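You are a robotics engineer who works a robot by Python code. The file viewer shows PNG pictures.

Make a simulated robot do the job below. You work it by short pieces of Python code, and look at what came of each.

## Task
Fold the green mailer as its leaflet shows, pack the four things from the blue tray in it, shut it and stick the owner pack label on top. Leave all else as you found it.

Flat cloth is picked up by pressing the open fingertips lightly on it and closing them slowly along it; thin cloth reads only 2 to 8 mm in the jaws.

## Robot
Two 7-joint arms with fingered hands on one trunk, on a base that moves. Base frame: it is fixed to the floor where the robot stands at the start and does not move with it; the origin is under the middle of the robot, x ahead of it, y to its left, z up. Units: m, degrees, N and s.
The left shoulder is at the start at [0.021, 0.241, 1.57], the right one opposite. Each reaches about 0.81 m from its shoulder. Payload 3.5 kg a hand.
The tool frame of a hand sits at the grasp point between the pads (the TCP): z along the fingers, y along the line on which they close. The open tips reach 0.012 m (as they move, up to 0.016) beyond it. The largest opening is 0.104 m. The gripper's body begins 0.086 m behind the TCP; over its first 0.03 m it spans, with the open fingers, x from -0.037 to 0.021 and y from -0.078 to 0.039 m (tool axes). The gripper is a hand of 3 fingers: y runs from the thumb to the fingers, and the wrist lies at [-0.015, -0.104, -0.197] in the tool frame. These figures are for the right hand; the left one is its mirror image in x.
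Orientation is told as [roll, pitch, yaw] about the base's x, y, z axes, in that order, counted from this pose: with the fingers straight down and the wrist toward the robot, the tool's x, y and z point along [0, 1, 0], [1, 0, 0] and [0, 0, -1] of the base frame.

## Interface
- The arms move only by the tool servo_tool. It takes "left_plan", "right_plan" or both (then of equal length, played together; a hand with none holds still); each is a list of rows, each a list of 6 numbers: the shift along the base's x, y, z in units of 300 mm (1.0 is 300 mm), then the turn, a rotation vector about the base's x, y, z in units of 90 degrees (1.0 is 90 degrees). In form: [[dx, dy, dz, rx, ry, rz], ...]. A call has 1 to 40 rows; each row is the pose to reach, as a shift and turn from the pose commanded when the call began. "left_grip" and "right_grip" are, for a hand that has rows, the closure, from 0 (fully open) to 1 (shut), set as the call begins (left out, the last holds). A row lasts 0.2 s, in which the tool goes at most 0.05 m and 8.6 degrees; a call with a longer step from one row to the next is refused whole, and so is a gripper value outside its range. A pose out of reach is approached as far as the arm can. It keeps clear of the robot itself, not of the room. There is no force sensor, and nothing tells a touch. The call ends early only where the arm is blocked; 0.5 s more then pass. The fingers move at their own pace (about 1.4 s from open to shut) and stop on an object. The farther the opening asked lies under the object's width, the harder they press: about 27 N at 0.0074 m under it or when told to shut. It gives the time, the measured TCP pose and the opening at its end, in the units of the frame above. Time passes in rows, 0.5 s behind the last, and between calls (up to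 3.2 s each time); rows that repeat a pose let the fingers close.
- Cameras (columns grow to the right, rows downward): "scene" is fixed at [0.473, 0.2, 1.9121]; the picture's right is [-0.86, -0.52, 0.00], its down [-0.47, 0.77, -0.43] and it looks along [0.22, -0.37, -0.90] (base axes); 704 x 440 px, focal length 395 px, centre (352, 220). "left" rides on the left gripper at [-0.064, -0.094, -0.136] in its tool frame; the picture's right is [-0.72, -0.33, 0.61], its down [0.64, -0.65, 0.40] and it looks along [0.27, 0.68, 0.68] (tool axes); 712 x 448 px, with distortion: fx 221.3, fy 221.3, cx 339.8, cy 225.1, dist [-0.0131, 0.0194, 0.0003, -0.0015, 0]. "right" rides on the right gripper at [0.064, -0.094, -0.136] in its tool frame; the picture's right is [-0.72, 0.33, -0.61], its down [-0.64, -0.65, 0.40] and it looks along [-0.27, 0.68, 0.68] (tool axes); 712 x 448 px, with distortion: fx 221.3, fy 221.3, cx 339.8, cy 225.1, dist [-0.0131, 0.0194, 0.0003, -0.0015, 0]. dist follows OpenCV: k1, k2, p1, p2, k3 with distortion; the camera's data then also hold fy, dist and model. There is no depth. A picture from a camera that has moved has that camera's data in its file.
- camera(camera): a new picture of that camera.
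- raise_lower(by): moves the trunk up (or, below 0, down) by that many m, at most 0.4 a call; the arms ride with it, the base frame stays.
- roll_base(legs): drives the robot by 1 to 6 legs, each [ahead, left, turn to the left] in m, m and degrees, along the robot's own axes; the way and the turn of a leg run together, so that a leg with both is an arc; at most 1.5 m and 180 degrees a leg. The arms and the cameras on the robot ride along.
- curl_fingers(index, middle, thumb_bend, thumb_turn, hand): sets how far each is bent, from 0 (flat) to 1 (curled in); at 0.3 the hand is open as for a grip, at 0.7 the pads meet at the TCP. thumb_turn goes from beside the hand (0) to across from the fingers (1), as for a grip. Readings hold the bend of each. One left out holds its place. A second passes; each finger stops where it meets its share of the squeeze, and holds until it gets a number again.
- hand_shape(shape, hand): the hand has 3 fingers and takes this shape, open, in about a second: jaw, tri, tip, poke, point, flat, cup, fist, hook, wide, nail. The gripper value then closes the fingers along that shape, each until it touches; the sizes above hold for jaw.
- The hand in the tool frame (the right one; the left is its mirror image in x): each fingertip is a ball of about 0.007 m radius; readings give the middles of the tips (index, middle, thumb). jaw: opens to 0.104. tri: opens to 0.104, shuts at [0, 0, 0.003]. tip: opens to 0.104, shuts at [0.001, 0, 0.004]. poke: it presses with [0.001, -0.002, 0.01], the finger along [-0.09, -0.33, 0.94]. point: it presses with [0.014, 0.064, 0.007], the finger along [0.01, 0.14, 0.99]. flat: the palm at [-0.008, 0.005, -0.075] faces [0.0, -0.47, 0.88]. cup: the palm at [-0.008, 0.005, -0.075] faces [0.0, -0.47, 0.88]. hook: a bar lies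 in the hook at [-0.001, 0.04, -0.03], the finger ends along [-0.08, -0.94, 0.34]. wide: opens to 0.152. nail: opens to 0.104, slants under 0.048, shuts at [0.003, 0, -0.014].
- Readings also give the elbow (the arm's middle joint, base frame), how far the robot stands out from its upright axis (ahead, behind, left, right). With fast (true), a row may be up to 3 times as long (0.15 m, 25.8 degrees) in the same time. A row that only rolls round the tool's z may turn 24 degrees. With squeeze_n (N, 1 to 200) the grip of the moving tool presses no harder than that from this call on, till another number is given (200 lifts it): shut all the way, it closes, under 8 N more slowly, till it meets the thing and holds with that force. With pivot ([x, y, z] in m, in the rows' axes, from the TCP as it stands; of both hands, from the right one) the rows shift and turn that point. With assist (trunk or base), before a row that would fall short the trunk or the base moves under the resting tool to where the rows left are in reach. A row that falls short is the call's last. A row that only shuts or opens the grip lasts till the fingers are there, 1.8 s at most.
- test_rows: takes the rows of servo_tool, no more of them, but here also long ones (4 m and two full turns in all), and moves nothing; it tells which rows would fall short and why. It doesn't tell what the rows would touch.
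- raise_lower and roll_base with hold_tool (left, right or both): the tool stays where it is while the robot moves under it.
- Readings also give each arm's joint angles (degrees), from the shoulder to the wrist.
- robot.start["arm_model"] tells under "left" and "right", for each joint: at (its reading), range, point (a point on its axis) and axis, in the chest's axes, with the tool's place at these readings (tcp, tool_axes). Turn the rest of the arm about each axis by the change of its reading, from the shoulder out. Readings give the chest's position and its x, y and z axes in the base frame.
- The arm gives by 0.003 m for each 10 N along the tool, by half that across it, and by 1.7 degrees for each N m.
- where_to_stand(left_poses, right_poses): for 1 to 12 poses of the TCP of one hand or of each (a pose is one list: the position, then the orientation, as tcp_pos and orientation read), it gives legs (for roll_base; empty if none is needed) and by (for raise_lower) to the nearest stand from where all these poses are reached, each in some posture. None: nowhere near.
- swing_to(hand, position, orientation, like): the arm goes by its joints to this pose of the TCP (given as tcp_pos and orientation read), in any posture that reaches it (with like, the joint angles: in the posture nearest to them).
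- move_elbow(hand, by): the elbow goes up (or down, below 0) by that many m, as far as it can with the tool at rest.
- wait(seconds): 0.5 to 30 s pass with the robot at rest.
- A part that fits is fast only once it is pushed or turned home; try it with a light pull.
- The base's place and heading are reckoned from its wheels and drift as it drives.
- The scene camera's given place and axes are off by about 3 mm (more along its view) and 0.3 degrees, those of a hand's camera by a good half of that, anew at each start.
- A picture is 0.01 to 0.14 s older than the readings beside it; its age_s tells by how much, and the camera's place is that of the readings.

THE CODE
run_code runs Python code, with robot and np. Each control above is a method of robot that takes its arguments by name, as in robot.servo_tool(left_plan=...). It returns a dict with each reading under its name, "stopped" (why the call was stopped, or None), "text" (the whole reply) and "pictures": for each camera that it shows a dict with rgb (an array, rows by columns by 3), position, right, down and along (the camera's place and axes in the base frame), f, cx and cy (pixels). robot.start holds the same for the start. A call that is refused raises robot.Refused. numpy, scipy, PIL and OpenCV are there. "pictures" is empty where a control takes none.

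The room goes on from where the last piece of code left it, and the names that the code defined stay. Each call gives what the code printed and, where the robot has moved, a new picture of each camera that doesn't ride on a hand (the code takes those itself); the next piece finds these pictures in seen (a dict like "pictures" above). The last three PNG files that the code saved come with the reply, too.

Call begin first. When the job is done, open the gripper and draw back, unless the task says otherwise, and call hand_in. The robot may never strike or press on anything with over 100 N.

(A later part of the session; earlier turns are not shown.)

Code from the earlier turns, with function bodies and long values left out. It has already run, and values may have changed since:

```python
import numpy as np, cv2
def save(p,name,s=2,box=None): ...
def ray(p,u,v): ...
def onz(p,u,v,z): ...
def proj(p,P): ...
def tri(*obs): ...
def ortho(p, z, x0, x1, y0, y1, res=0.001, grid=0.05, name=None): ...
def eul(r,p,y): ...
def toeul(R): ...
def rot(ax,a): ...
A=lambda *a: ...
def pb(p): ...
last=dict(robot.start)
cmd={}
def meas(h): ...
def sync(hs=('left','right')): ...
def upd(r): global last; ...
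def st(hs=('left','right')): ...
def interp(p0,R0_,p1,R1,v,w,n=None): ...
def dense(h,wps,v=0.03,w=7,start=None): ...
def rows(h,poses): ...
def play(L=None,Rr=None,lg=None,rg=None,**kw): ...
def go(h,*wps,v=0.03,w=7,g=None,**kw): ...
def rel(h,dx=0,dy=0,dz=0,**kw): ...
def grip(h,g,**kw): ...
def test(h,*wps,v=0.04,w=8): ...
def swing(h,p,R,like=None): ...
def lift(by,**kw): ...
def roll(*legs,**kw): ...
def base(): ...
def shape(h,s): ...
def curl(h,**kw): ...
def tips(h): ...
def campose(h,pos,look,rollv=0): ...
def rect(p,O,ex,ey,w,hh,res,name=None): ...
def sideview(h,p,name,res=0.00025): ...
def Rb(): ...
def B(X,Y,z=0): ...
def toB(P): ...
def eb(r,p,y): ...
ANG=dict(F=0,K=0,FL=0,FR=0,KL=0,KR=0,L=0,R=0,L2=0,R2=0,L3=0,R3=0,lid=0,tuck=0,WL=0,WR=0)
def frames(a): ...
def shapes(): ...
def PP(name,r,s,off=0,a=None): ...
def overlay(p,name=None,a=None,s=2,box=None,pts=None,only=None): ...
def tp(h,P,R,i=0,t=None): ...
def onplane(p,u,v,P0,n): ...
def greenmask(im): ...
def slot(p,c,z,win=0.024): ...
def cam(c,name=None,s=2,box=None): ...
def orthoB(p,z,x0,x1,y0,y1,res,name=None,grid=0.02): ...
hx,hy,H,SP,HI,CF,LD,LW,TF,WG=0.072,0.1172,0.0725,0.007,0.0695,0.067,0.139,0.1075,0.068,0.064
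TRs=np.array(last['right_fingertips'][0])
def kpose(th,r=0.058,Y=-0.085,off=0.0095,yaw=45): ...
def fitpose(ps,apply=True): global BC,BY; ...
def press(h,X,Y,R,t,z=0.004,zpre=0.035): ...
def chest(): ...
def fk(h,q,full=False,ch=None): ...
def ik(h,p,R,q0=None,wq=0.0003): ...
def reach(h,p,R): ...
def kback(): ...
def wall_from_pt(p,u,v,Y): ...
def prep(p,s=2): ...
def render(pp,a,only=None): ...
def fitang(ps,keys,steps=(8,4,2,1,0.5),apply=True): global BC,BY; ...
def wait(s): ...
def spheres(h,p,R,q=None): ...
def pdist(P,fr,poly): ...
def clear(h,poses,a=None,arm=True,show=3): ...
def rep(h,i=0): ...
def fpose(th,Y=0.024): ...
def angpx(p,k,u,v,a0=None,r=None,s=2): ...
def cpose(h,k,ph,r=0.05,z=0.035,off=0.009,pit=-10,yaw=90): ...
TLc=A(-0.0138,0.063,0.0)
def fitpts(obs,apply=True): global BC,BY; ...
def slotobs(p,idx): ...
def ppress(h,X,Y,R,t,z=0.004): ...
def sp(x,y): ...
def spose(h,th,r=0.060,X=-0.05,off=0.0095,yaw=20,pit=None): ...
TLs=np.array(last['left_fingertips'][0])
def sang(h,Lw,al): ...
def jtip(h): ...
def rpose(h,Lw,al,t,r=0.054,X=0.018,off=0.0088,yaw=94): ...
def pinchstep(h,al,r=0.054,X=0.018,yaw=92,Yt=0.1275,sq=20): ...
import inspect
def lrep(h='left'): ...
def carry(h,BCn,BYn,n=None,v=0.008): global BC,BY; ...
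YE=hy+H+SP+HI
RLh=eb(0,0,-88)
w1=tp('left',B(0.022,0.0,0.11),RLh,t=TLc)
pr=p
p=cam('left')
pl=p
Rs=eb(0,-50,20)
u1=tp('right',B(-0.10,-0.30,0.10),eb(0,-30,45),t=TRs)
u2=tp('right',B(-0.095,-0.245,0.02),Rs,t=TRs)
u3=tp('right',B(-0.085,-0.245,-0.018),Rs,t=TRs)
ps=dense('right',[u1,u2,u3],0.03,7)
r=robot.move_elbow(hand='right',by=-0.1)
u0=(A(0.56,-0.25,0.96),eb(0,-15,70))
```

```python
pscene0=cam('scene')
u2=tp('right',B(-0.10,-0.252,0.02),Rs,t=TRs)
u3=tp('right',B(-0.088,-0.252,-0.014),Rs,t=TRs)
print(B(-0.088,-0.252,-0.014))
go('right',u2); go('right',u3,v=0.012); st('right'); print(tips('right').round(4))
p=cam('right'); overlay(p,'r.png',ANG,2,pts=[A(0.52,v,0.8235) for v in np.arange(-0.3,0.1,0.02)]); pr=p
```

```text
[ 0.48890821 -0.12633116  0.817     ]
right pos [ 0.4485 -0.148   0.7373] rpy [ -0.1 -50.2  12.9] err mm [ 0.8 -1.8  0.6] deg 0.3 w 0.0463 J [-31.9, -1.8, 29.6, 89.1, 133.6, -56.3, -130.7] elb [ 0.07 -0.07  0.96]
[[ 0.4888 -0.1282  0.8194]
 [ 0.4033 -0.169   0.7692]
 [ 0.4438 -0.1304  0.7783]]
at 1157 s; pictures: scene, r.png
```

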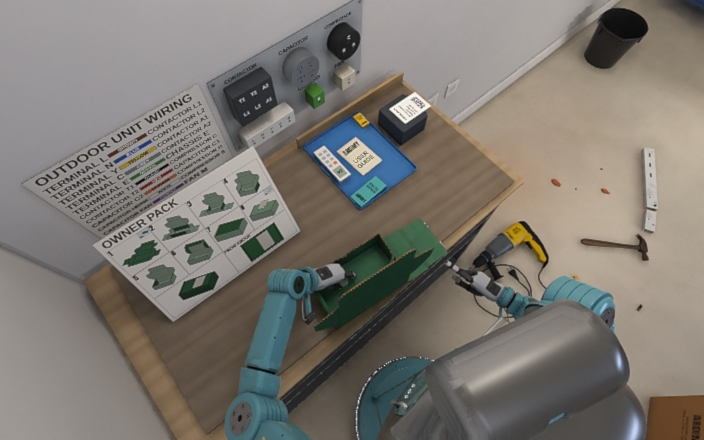

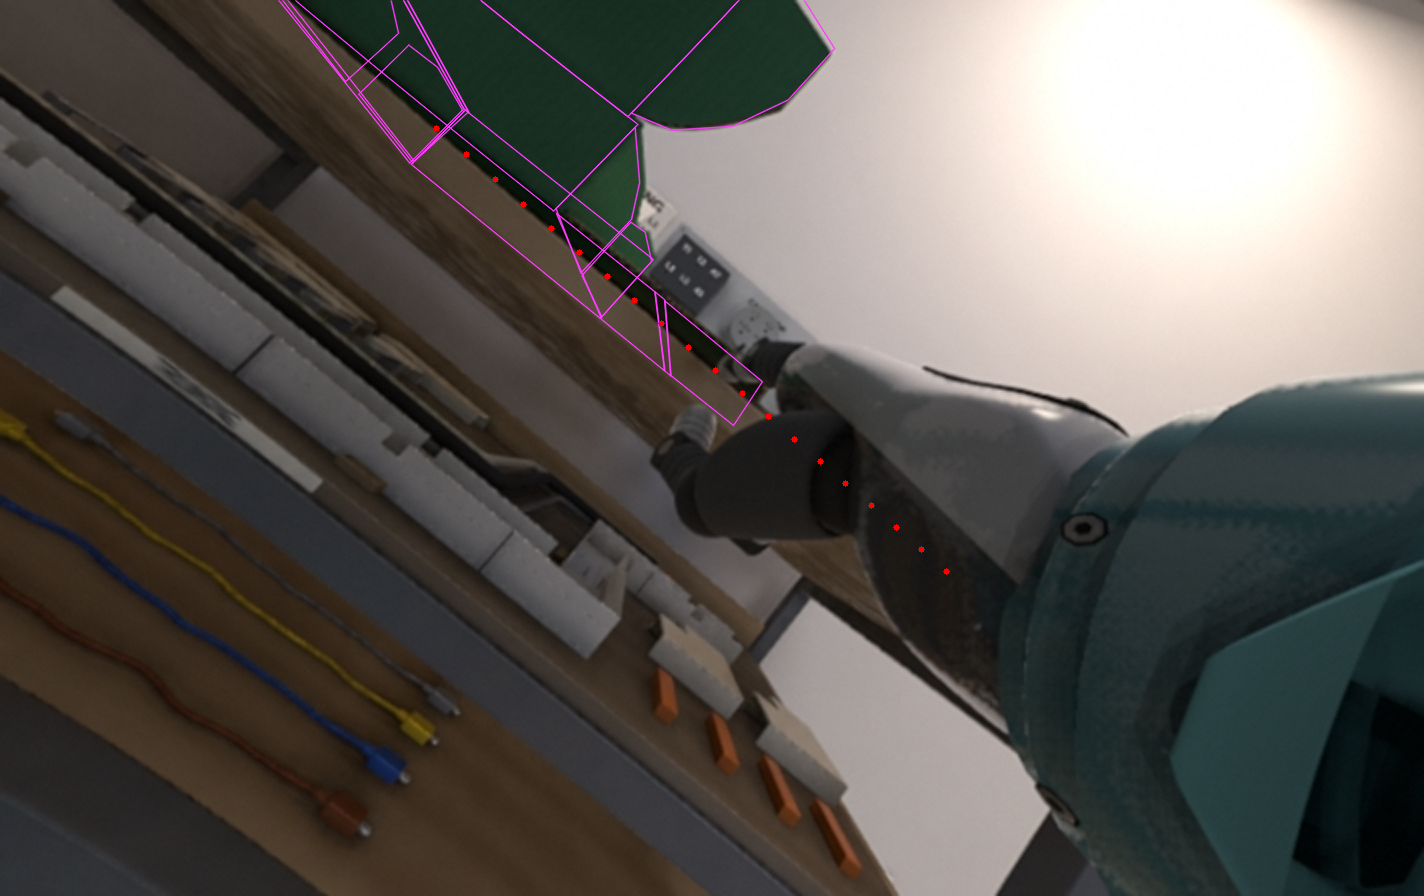

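```python
print([j['range'] for j in robot.start['arm_model']['right']['joints']] if 'joints' in robot.start['arm_model']['right'] else robot.start['arm_model']['right'])
T=lambda X,Y,z,R=Rs: tp('right',B(X,Y,z),R,t=(0.0113,0.0905,-0.0181))
print(B(-0.0655,-0.252,-0.012))
go('right',T(-0.0655,-0.252,-0.012),v=0.006); rep('right')
go('right',T(-0.0645,-0.252,0.003),v=0.004); rep('right')
p=cam('right'); overlay(p,'r.png',ANG,3,(230,100,480,280))
p=cam('left'); overlay(p,'l.png',ANG,4,(270,90,450,240))
```

```text
{'at': [-22.46, 48.38, 3.55, 108.1, 36.63, -46.3, 15.43], 'range': [[-66.0, 170.0], [-23.0, 147.0], [-147.0, 147.0], [2.0, 144.0], [-164.0, 164.0], [-115.0, 115.0], [-172.0, 172.0]], 'point': [[0.02, -0.1735, 0.0], [0.02, -0.2405, 0.0], [-0.003, -0.3082, -0.0555], [-0.0295, -0.4672, -0.1949], [0.0586, -0.4707, -0.2263], [0.2427, -0.4342, -0.2511], [0.2758, -0.4342, -0.295]], 'axis': [[0.0, -1.0, 0.0], [-0.9242, 0.0, 0.382], [-0.2537, -0.7476, -0.6138], [0.2278, -0.6629, 0.7132], [0.9724, 0.1932, -0.131], [0.2132, -0.9636, 0.1616], [0.6032, -0.0003, -0.7976]], 'slides': [False, False, False, False, False, False, False], 'tcp': [0.3474, -0.4192, -0.4482], 'tool_axes': [[-0.001, 1.0, -0.0011], [1.0, 0.001, 0.0017], [0.0017, -0.0011, -1.0]]}
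[ 0.51122492 -0.12919727  0.819     ]
right err [-0.  -1.2  0.9] tip [-0.0658 -0.2541 -0.0101] [0.0103, 0.091, -0.019] [0.05, 1.0, 0.98, 0.87]
right err [ 0.5 -1.2  1.4] tip [-0.0642 -0.2541  0.0054] [0.0103, 0.091, -0.019] [0.05, 1.0, 0.98, 0.87]
at 1159 s; pictures: scene, r.png, l.png
```

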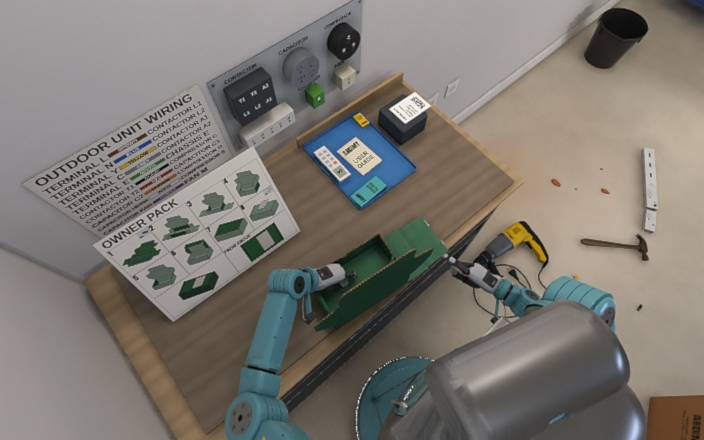

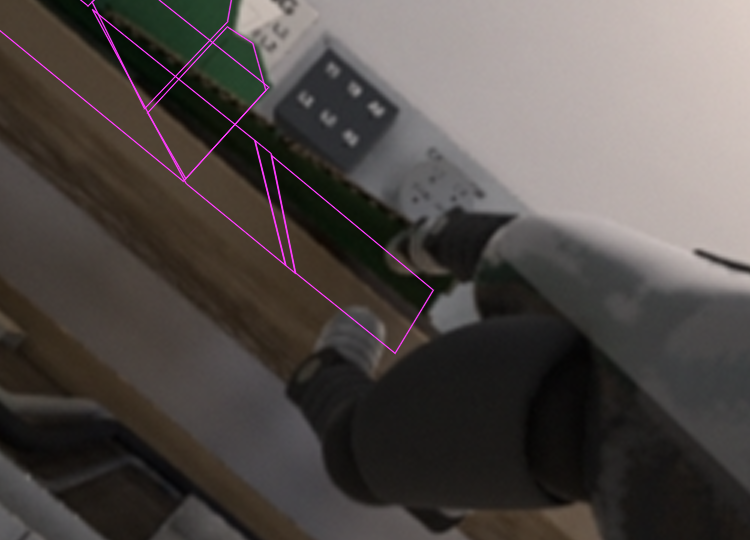

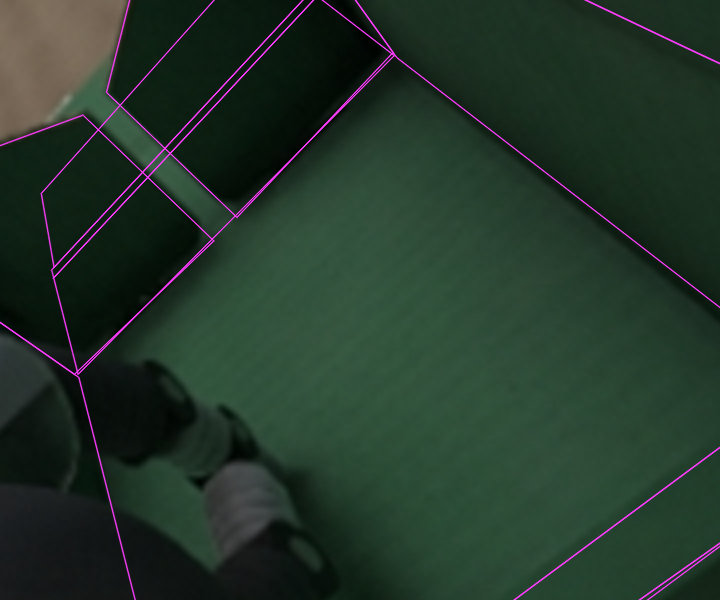

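```python
arc=lambda a,r=0.128,X=-0.052: T(X,-(hy+r*np.cos(np.radians(a))+0.0085*np.sin(np.radians(a))),r*np.sin(np.radians(a))-0.0085*np.cos(np.radians(a))+0.0015)
go('right',T(-0.053,-0.250,0.008),v=0.005); rep('right')
go('right',*[arc(a) for a in (10,20,30,40,50)],v=0.012); rep('right'); rep('left'); st('right')
wait(12)
p=cam('right'); overlay(p,'r.png',dict(R=42,R2=9,R3=9),2)
p=cam('left'); overlay(p,'l.png',dict(R=42,R2=9,R3=9),2)
```

```text
right err [-0.3 -0.1  1.5] tip [-0.0525 -0.2511  0.0086] [0.0098, 0.0901, -0.0171] [0.06, 1.0, 0.98, 0.87]
right err [ 0.4 -1.7  0.4] tip [-0.0521 -0.2075  0.1013] [0.0118, 0.0955, -0.0228] [0.0, 1.0, 0.98, 0.87]
left err [ 0.2 -1.2  0.7] tip [ 0.0214 -0.0014  0.0097] [-0.014, 0.0628, 0.0002] [0.29, 1.0, 0.98, 0.87]
right pos [ 0.4899 -0.1078  0.8445] rpy [  0.1 -50.   12.6] err mm [ 0.2 -1.8  0.4] deg 0.1 w 0.0504 J [-41.8, 0.2, 20.7, 120.3, 125.2, -33.4, -114.3] elb [ 0.03 -0.08  1.  ]
at 1175 s; pictures: scene, r.png, l.png
```

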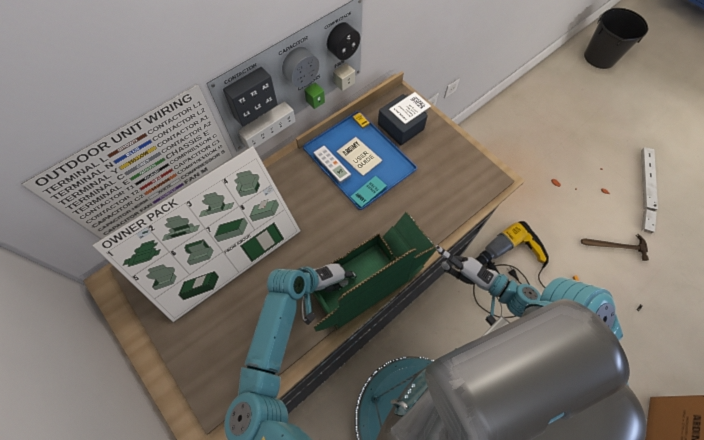

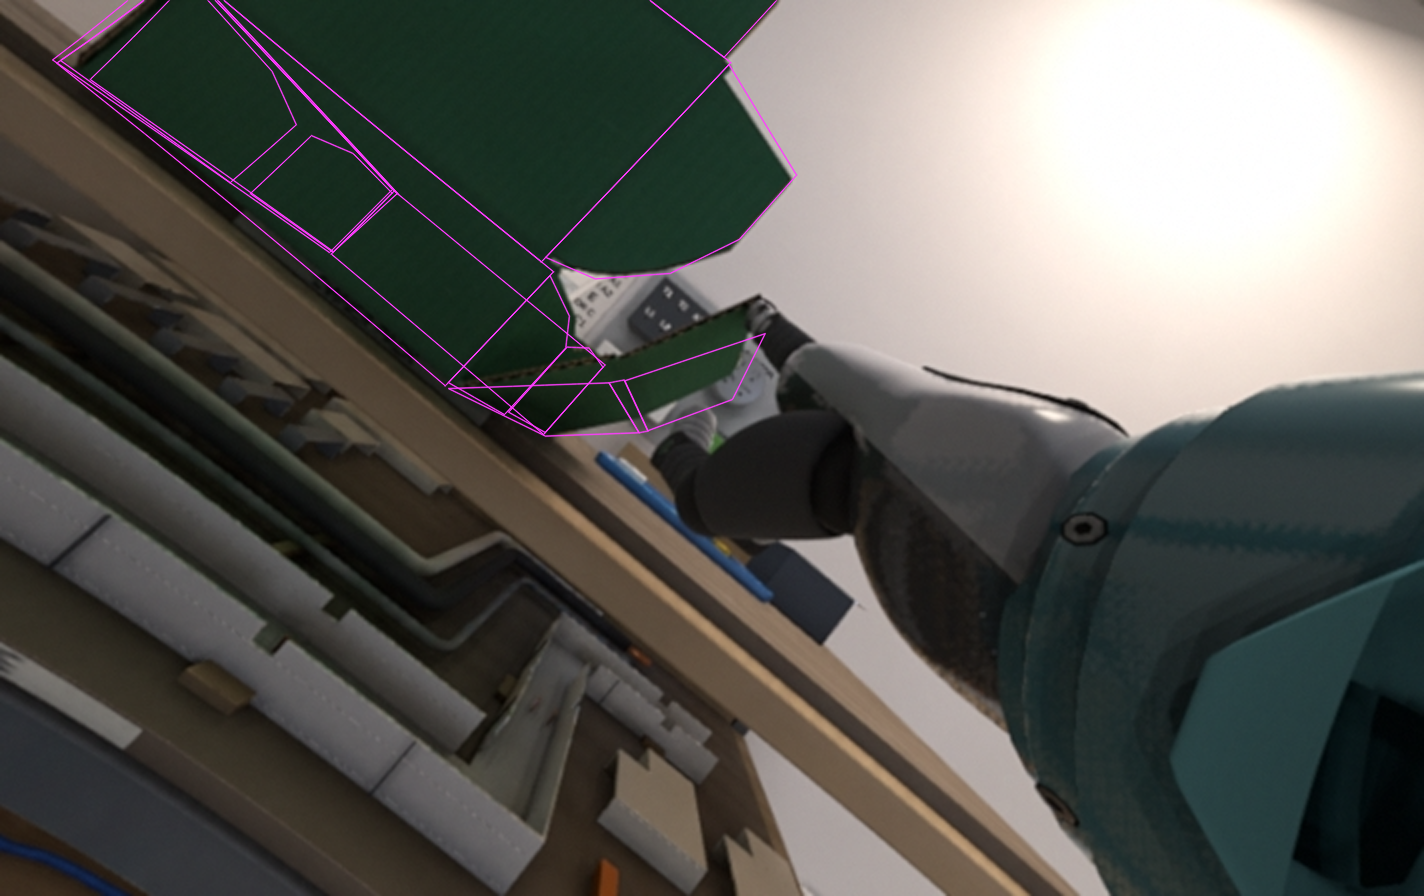

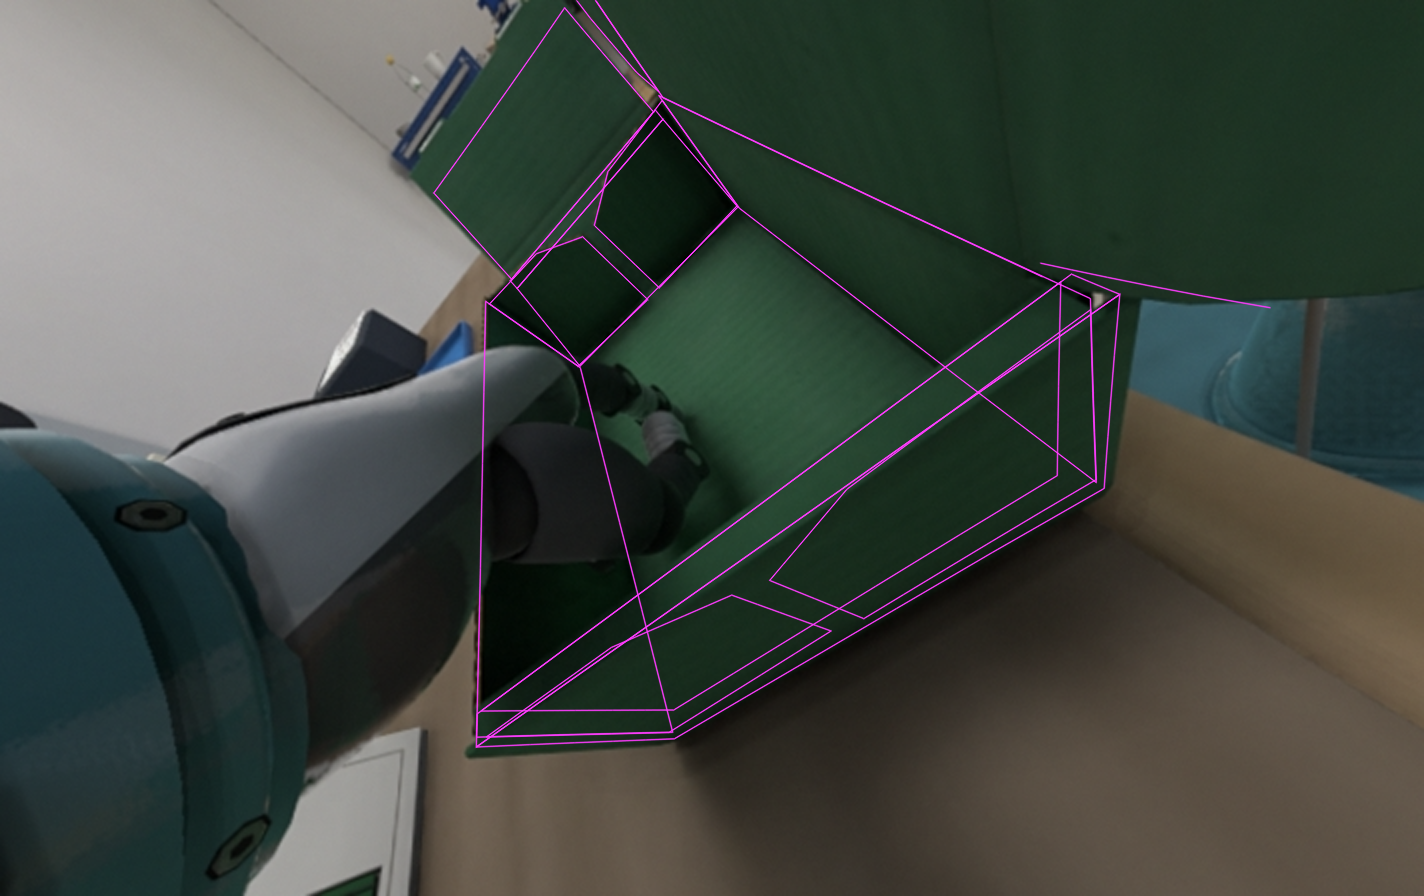

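```python
cl=tp('left',B(0.022,0,0.003),RLh,t=TLc); print(cl[0],cmd['left'][0],meas('left')[0],toeul(RLh),toeul(meas('left')[1]))
go('right',*[arc(a) for a in (40,30,20)],v=0.015); rep('right')
p=cam('right'); overlay(p,'r.png',dict(R=30,R2=3,R3=3),2); pr=p
```

```text
[0.64969259 0.17105354 0.834     ] [0.6489658  0.17076019 0.8393    ] [0.64898585 0.16971635 0.8399    ] [  0.           0.         -95.31837065] [ -0.1  -0.8 -95.3]
right err [-0.  -4.3  4.4] tip [-0.062  -0.2496  0.0759] [0.0135, 0.11, -0.0468] [0.0, 1.0, 0.98, 0.87]
at 1176 s; pictures: scene, r.png
```

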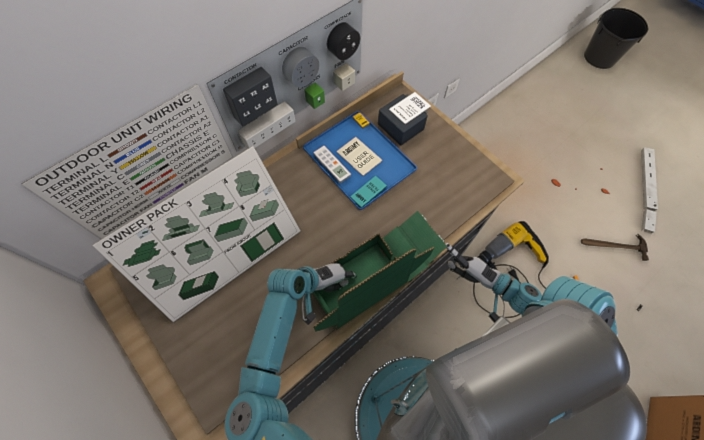

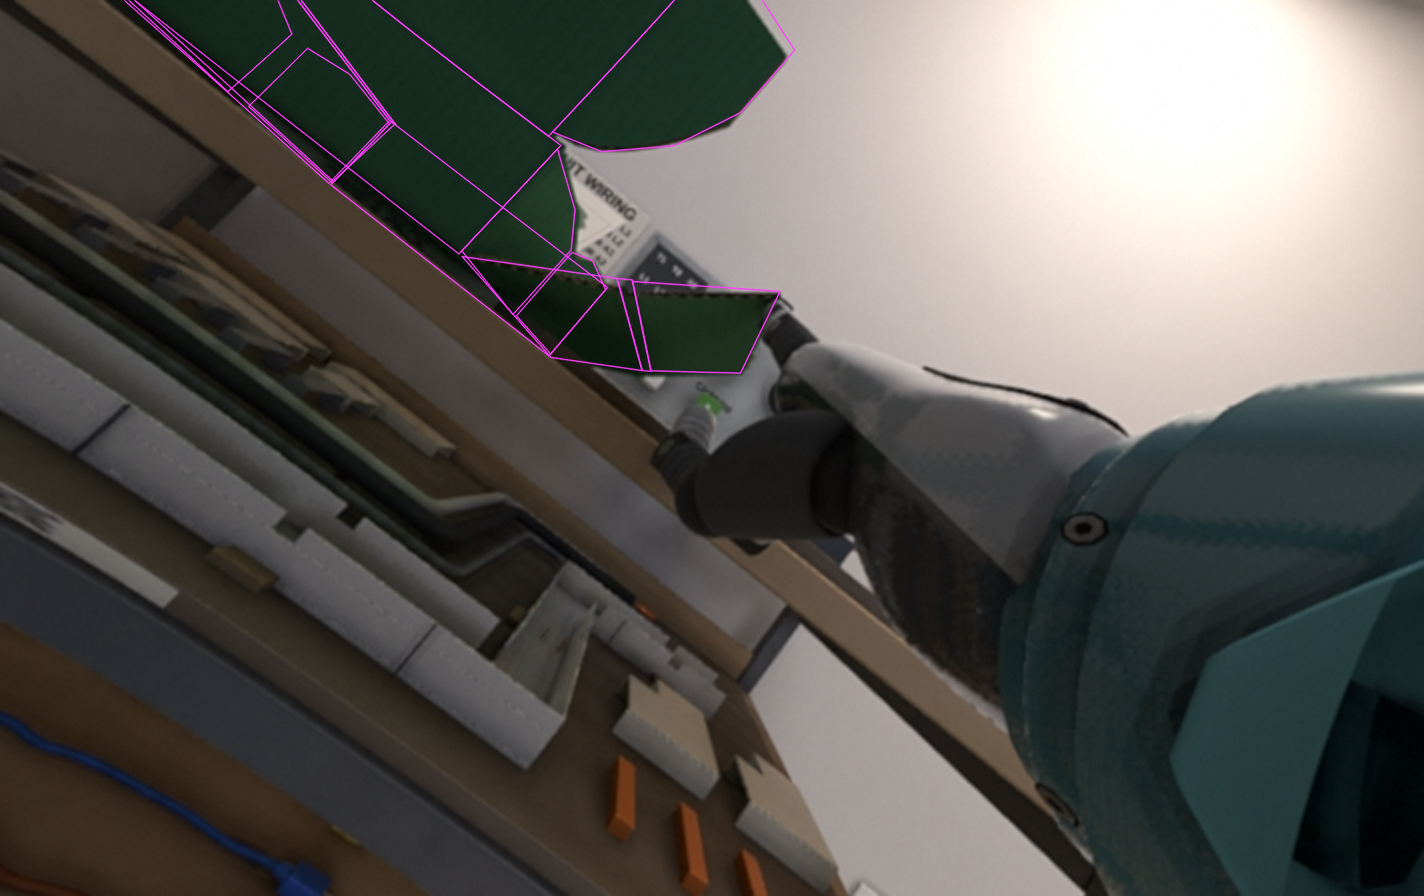

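```python
cmd['left']=cl
go('right',T(-0.060,-0.252,0.070),v=0.006); rep('right')
go('right',T(-0.066,-0.264,0.080),v=0.005); rep('right')
p=cam('right'); overlay(p,'r.png',dict(R=30,R2=3,R3=3),4,(300,110,440,220))
```

```text
right err [ 0.2 -1.8  1.3] tip [-0.0711 -0.2481  0.1015] [0.0204, 0.1081, -0.0441] [0.0, 1.0, 0.98, 0.87]
right err [-1.  -1.3  0.5] tip [-0.0783 -0.2596  0.1107] [0.0204, 0.1081, -0.0441] [0.0, 1.0, 0.98, 0.87]
at 1179 s; pictures: scene, r.png
```

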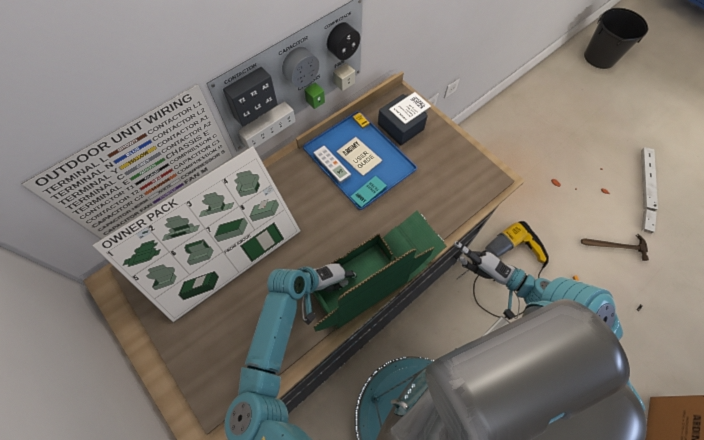

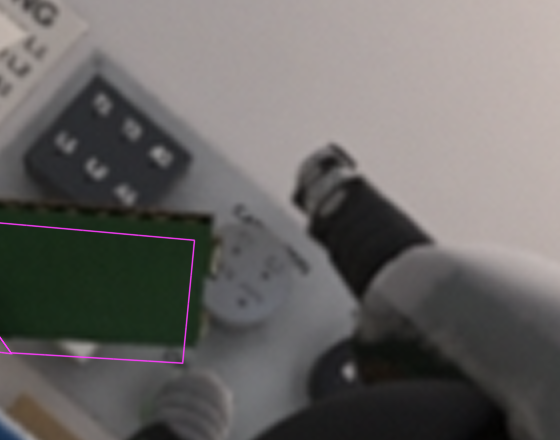

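```python
go('right',T(-0.105,-0.264,0.080),v=0.015)
curl('right',index=0.05); print(last['right_fingertips'],last.get('right_bend'))
ANG.update(R=32,R2=3,R3=3)
s0=spose('right',14,r=0.058,X=-0.10); s1=spose('right',16,r=0.058,X=-0.05)
print(toB(s0[0]+s0[1]@A(*TRs)),toB(s1[0]+s1[1]@A(*TRs)))
clear('right',[s0,s1]+[spose('right',th,r=0.058) for th in range(20,92,10)],a=[{},{}]+[dict(R=max(th,32)) for th in range(20,92,10)],show=4)
go('right',s0,v=0.02); rep('right'); st('right')
p=cam('right'); overlay(p,'r.png',ANG,2); pr=p
p=cam('left'); overlay(p,'l.png',ANG,2); pl=p
```

```text
[[0.0103, 0.0917, -0.0181], [-0.0105, -0.0067, -0.0579], [0.0181, 0.0311, -0.0268]] [0.05, 1.0, 0.98, 0.87]
[-0.1        -0.17577541  0.00631366] [-0.05       -0.17557173  0.00835498]
right reach 0.419 [(('knuck', 'WR'), 0.059, 9), (('knuck', 'R2'), 0.06, 3), (('knuck', 'R'), 0.061, 4), (('knuck', 'R3'), 0.061, 3)] [ -44.    5.    1.  125.  105.  -11. -103.]
right err [ 0.2 -1.5  2.3] tip [-0.1004 -0.1768  0.01  ] [0.0109, 0.091, -0.0185] [0.04, 1.0, 0.98, 0.87]
right pos [ 0.4455 -0.0705  0.7593] rpy [ -0.1 -50.1  12.7] err mm [-0.  -1.5  2.3] deg 0.1 w 0.0467 J [-41.5, -1.4, 13.2, 100.9, 144.9, -43.0, -144.4] elb [ 0.04 -0.07  0.99]
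at 1183 s; pictures: scene, r.png, l.png
```

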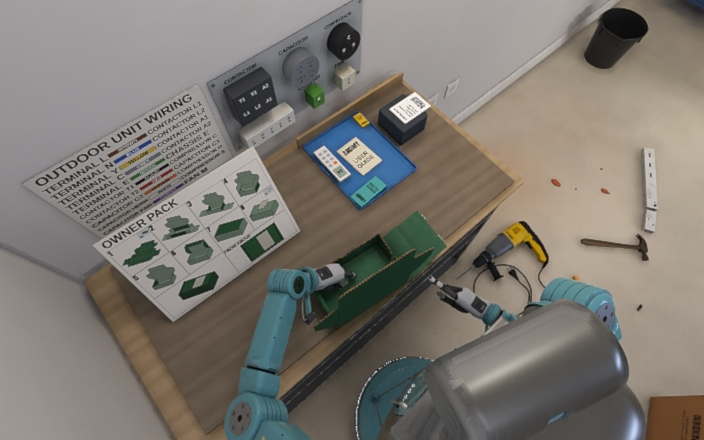

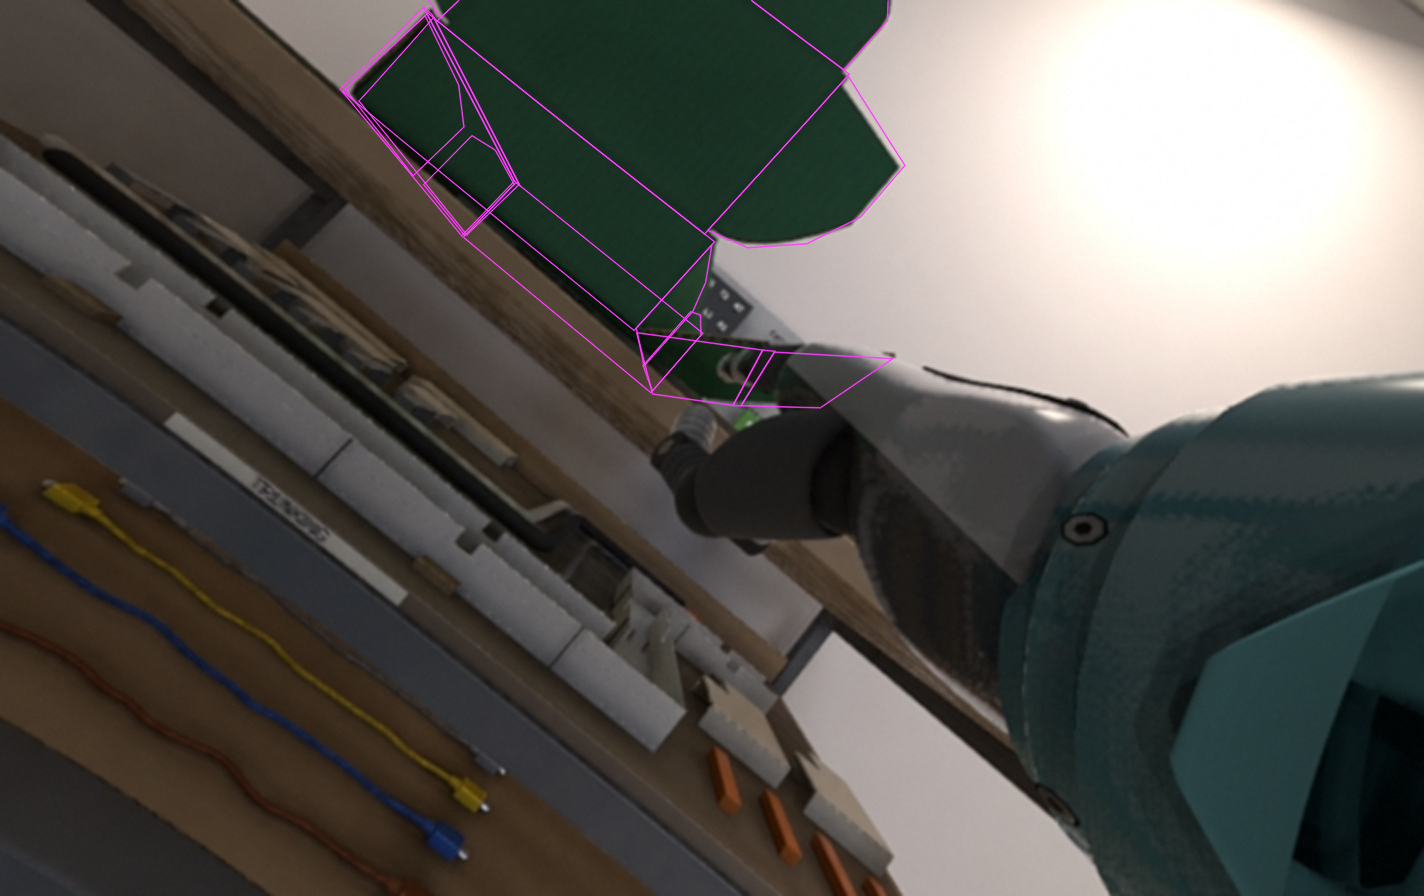

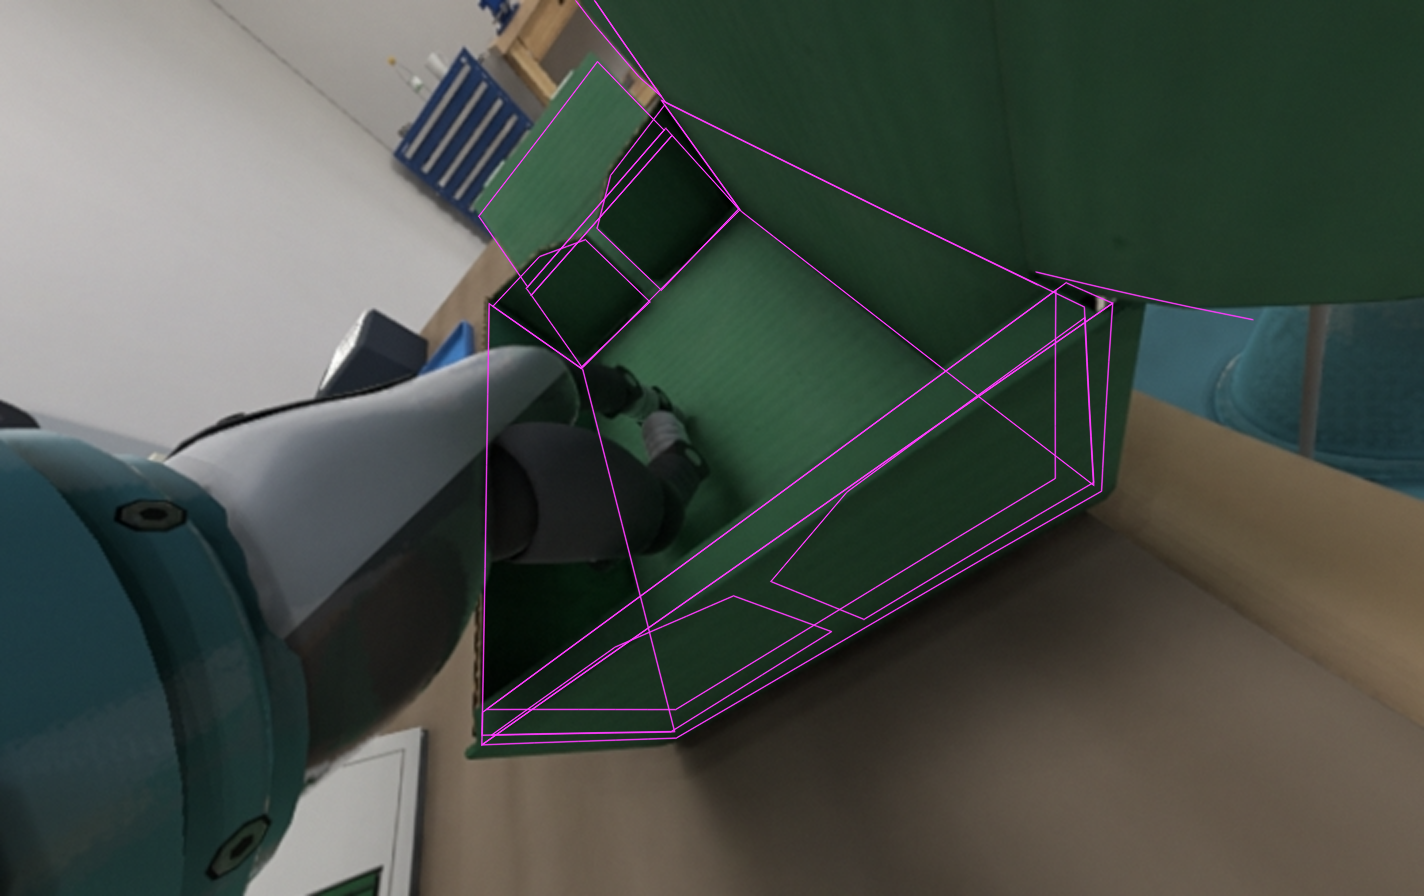

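```python
go('right',spose('right',22,r=0.058,X=-0.10),spose('right',22,r=0.058,X=-0.05),v=0.012); rep('right')
for seg in ((30,40,50),(60,70,80),(86,91)):
    go('right',*[spose('right',th,r=0.058) for th in seg],v=0.008); rep('right'); rep('left')
st('right')
ANG.update(R=90)
p=cam('right'); overlay(p,'r.png',ANG,2); pr=p
p=cam('left'); overlay(p,'l.png',ANG,2); pl=p
```

```text
right err [-0.5 -2.1  0.7] tip [-0.051  -0.1759  0.0163] [0.0109, 0.091, -0.0185] [0.04, 1.0, 0.98, 0.87]
right err [ 0.8 -1.6  0.5] tip [-0.0502 -0.1624  0.0487] [0.0117, 0.0957, -0.0239] [0.0, 1.0, 0.98, 0.87]
left err [ 0.9 -3.1  5. ] tip [ 0.0232 -0.0031  0.0092] [-0.0139, 0.063, -0.0004] [0.29, 1.0, 0.98, 0.87]
right err [-0.1 -0.8  0.1] tip [-0.0508 -0.1359  0.0695] [0.0121, 0.0984, -0.0264] [0.0, 1.0, 0.98, 0.87]
left err [ 0.9 -3.2  4.9] tip [ 0.0231 -0.0033  0.0091] [-0.0139, 0.063, -0.0004] [0.29, 1.0, 0.98, 0.87]
right err [-0.1 -1.7 -0.3] tip [-0.051  -0.1278  0.0709] [0.0106, 0.0968, -0.0268] [0.0, 1.0, 0.98, 0.87]
left err [ 0.7 -3.3  4.9] tip [ 0.0236 -0.0032  0.0089] [-0.0132, 0.0629, -0.0002] [0.29, 1.0, 0.98, 0.87]
right pos [ 0.4882 -0.0303  0.819 ] rpy [  0.3 -40.1  12.4] err mm [-0.3 -1.7 -0.3] deg 0.3 w 0.052 J [-44.2, 11.8, -2.6, 125.9, 133.5, -4.6, -128.6] elb [ 0.03 -0.13  1.01]
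at 1188 s; pictures: scene, r.png, l.png
```

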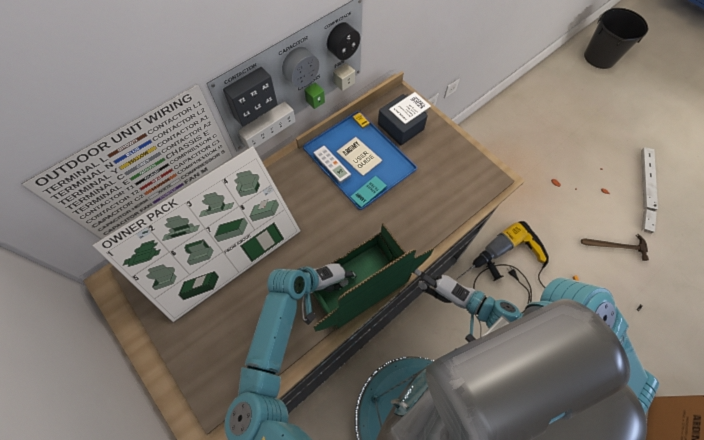

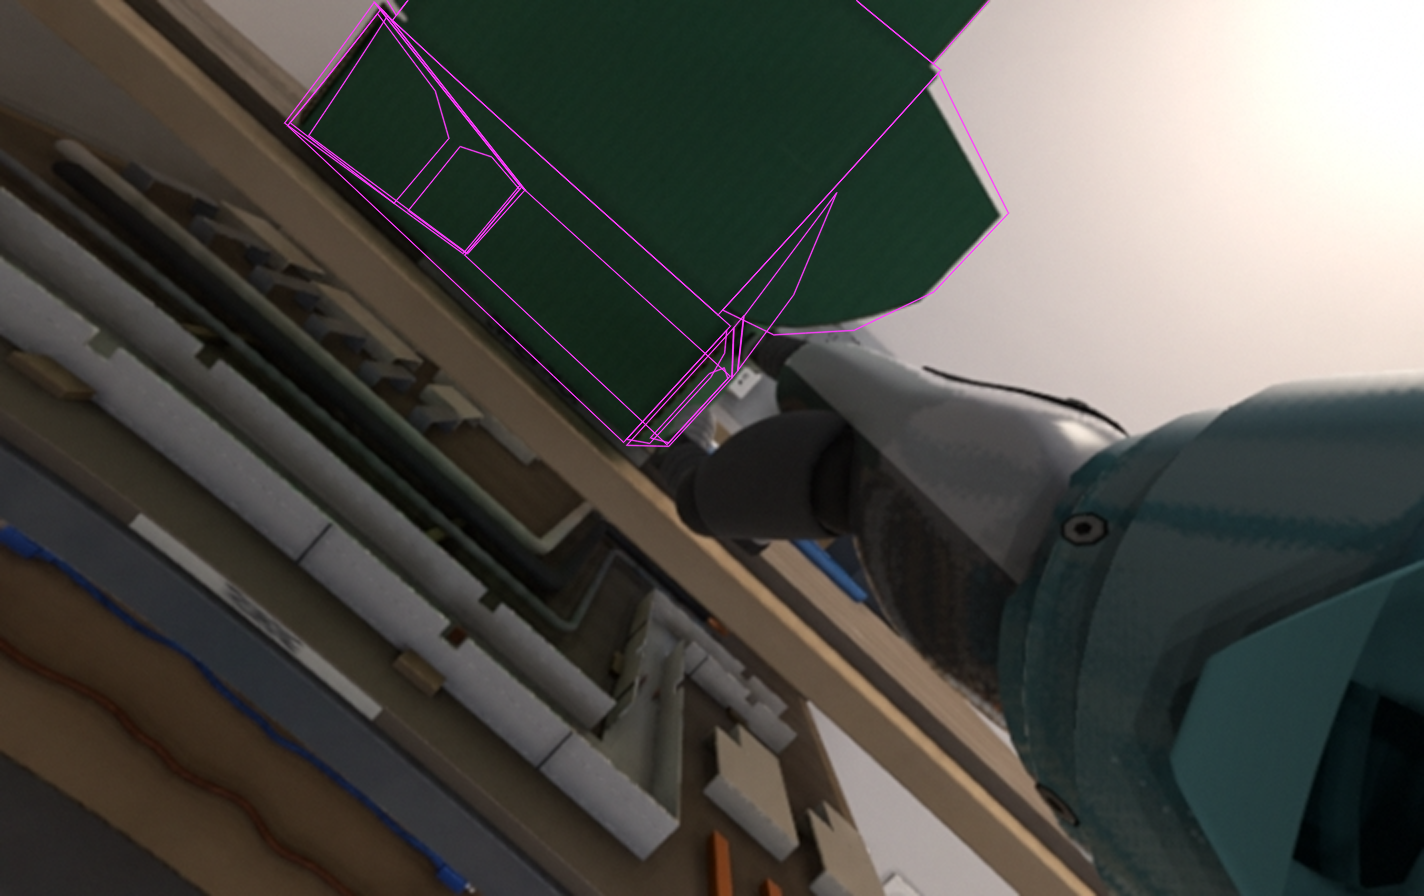

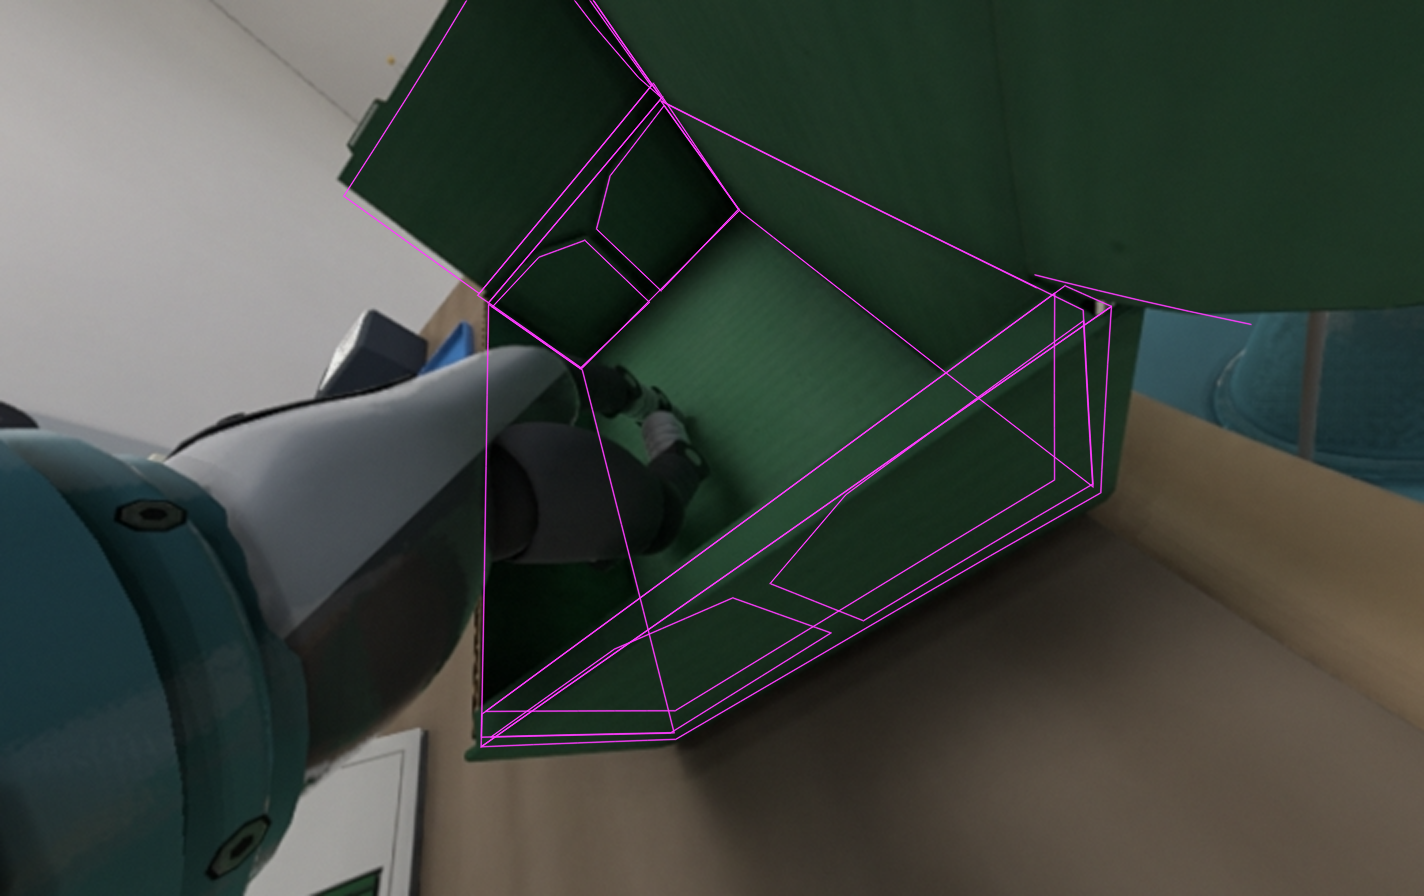

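```python
wait(30); wait(30); wait(12); rep('right')
go('right',*[spose('right',th,r=0.056) for th in (85,78,70)],v=0.008); rep('right')
go('right',*[spose('right',th,r=0.056) for th in (62,55)],v=0.008); rep('right')
ANG.update(R=67)
p=cam('right'); overlay(p,'r.png',ANG,4,(280,100,460,240)); pr=p
p=cam('left'); overlay(p,'l.png',ANG,2); pl=p
```

```text
right err [ 0.1 -1.6 -0.2] tip [-0.0507 -0.126   0.072 ] [0.0121, 0.098, -0.0271] [0.0, 1.0, 0.98, 0.87]
right err [-0.3 -1.2  0.2] tip [-0.0526 -0.1441  0.0686] [0.0136, 0.1009, -0.0317] [0.0, 1.0, 0.98, 0.87]
right err [-1.6 -1.3  1. ] tip [-0.0581 -0.1554  0.0648] [0.0156, 0.1019, -0.0367] [0.0, 1.0, 0.98, 0.87]
at 1263 s; pictures: scene, r.png, l.png
```

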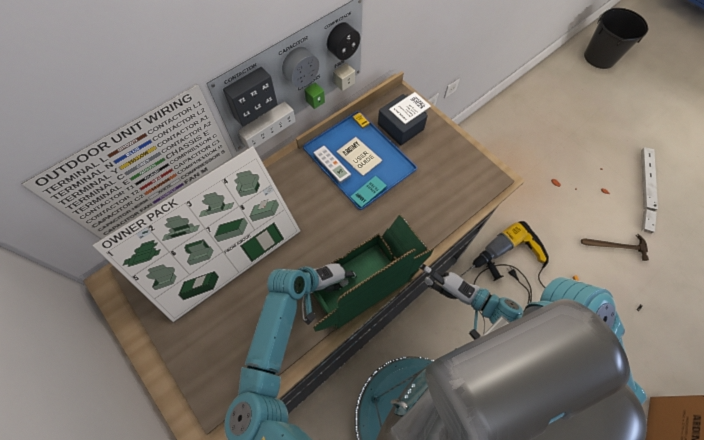

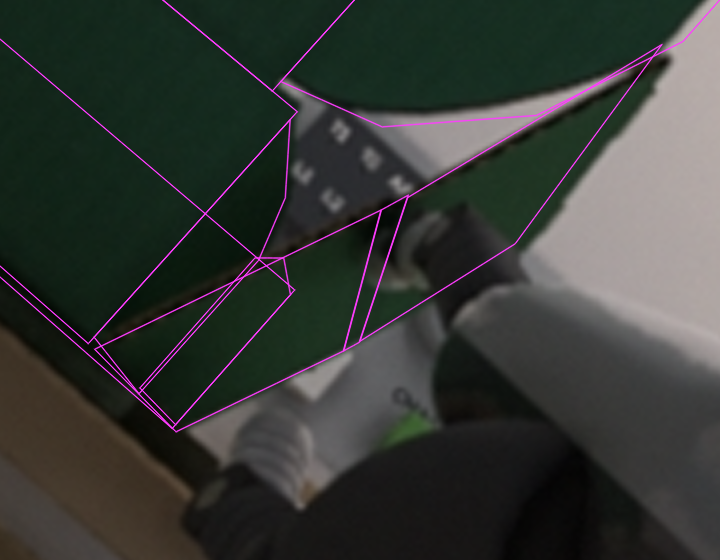

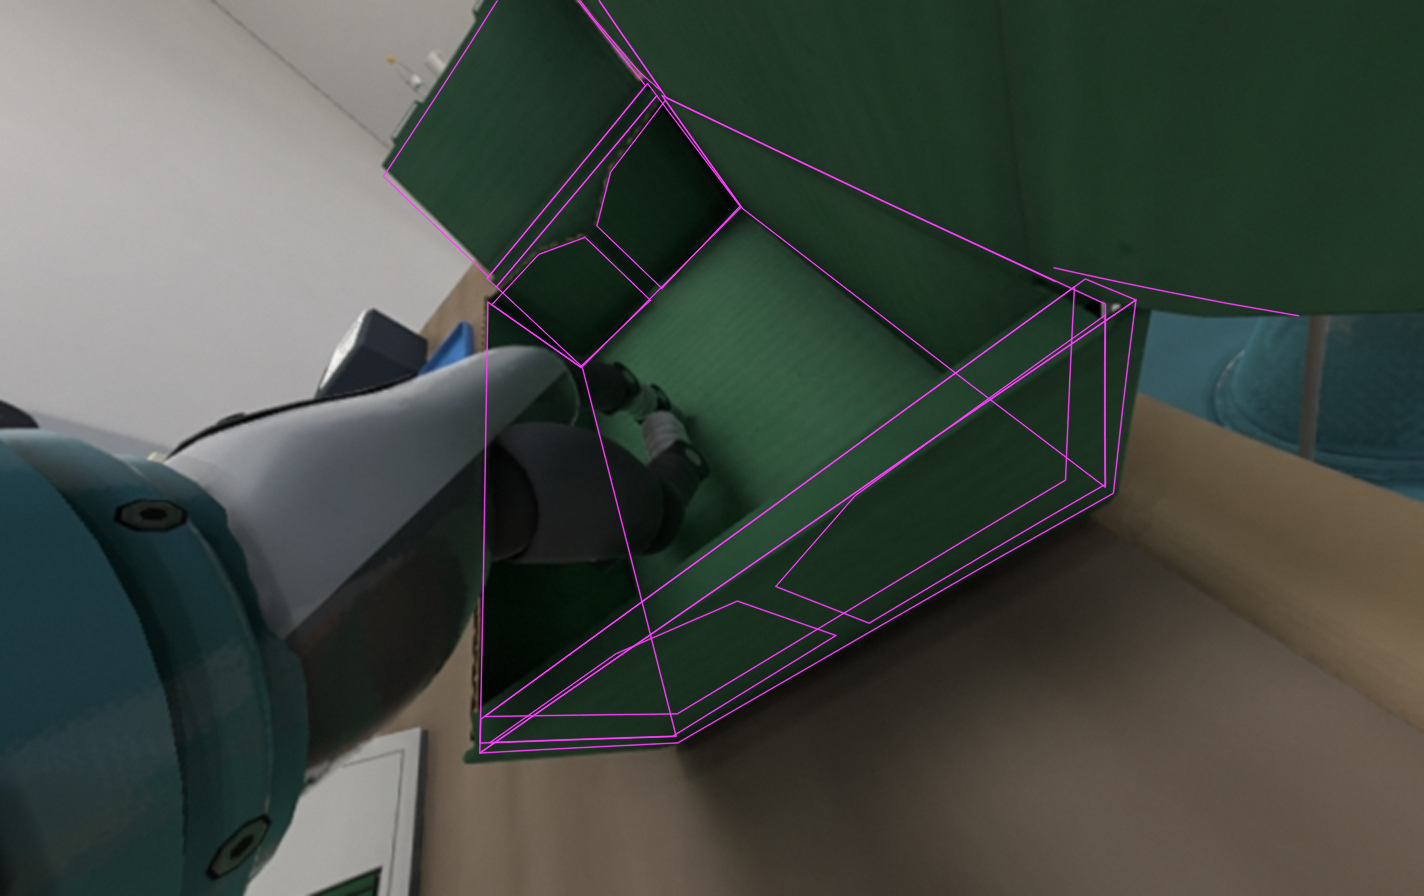

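```python
p0,R0=cmd['right']
for d in (0.008,0.016,0.03,0.05):
    go('right',(p0+Rb()@A(-d,-0.1*d,0),R0),v=0.004); rep('right')
p=cam('right'); overlay(p,'r.png',ANG,2); pr=p
p=cam('left'); overlay(p,'l.png',ANG,2); pl=p
```

```text
right err [ 0.1 -1.6  0.1] tip [-0.0662 -0.1556  0.067 ] [0.017, 0.1032, -0.0397] [0.0, 1.0, 0.98, 0.87]
right err [ 0.4 -1.1  0.3] tip [-0.074  -0.1559  0.0672] [0.017, 0.1032, -0.0397] [0.0, 1.0, 0.98, 0.87]
right err [-0.6  0.1 -0.3] tip [-0.089  -0.156   0.0666] [0.017, 0.1032, -0.0397] [0.0, 1.0, 0.98, 0.87]
right err [ 0.2 -1.   0.9] tip [-0.1081 -0.1593  0.0678] [0.017, 0.1032, -0.0397] [0.0, 1.0, 0.98, 0.87]
at 1267 s; pictures: scene, r.png, l.png
```

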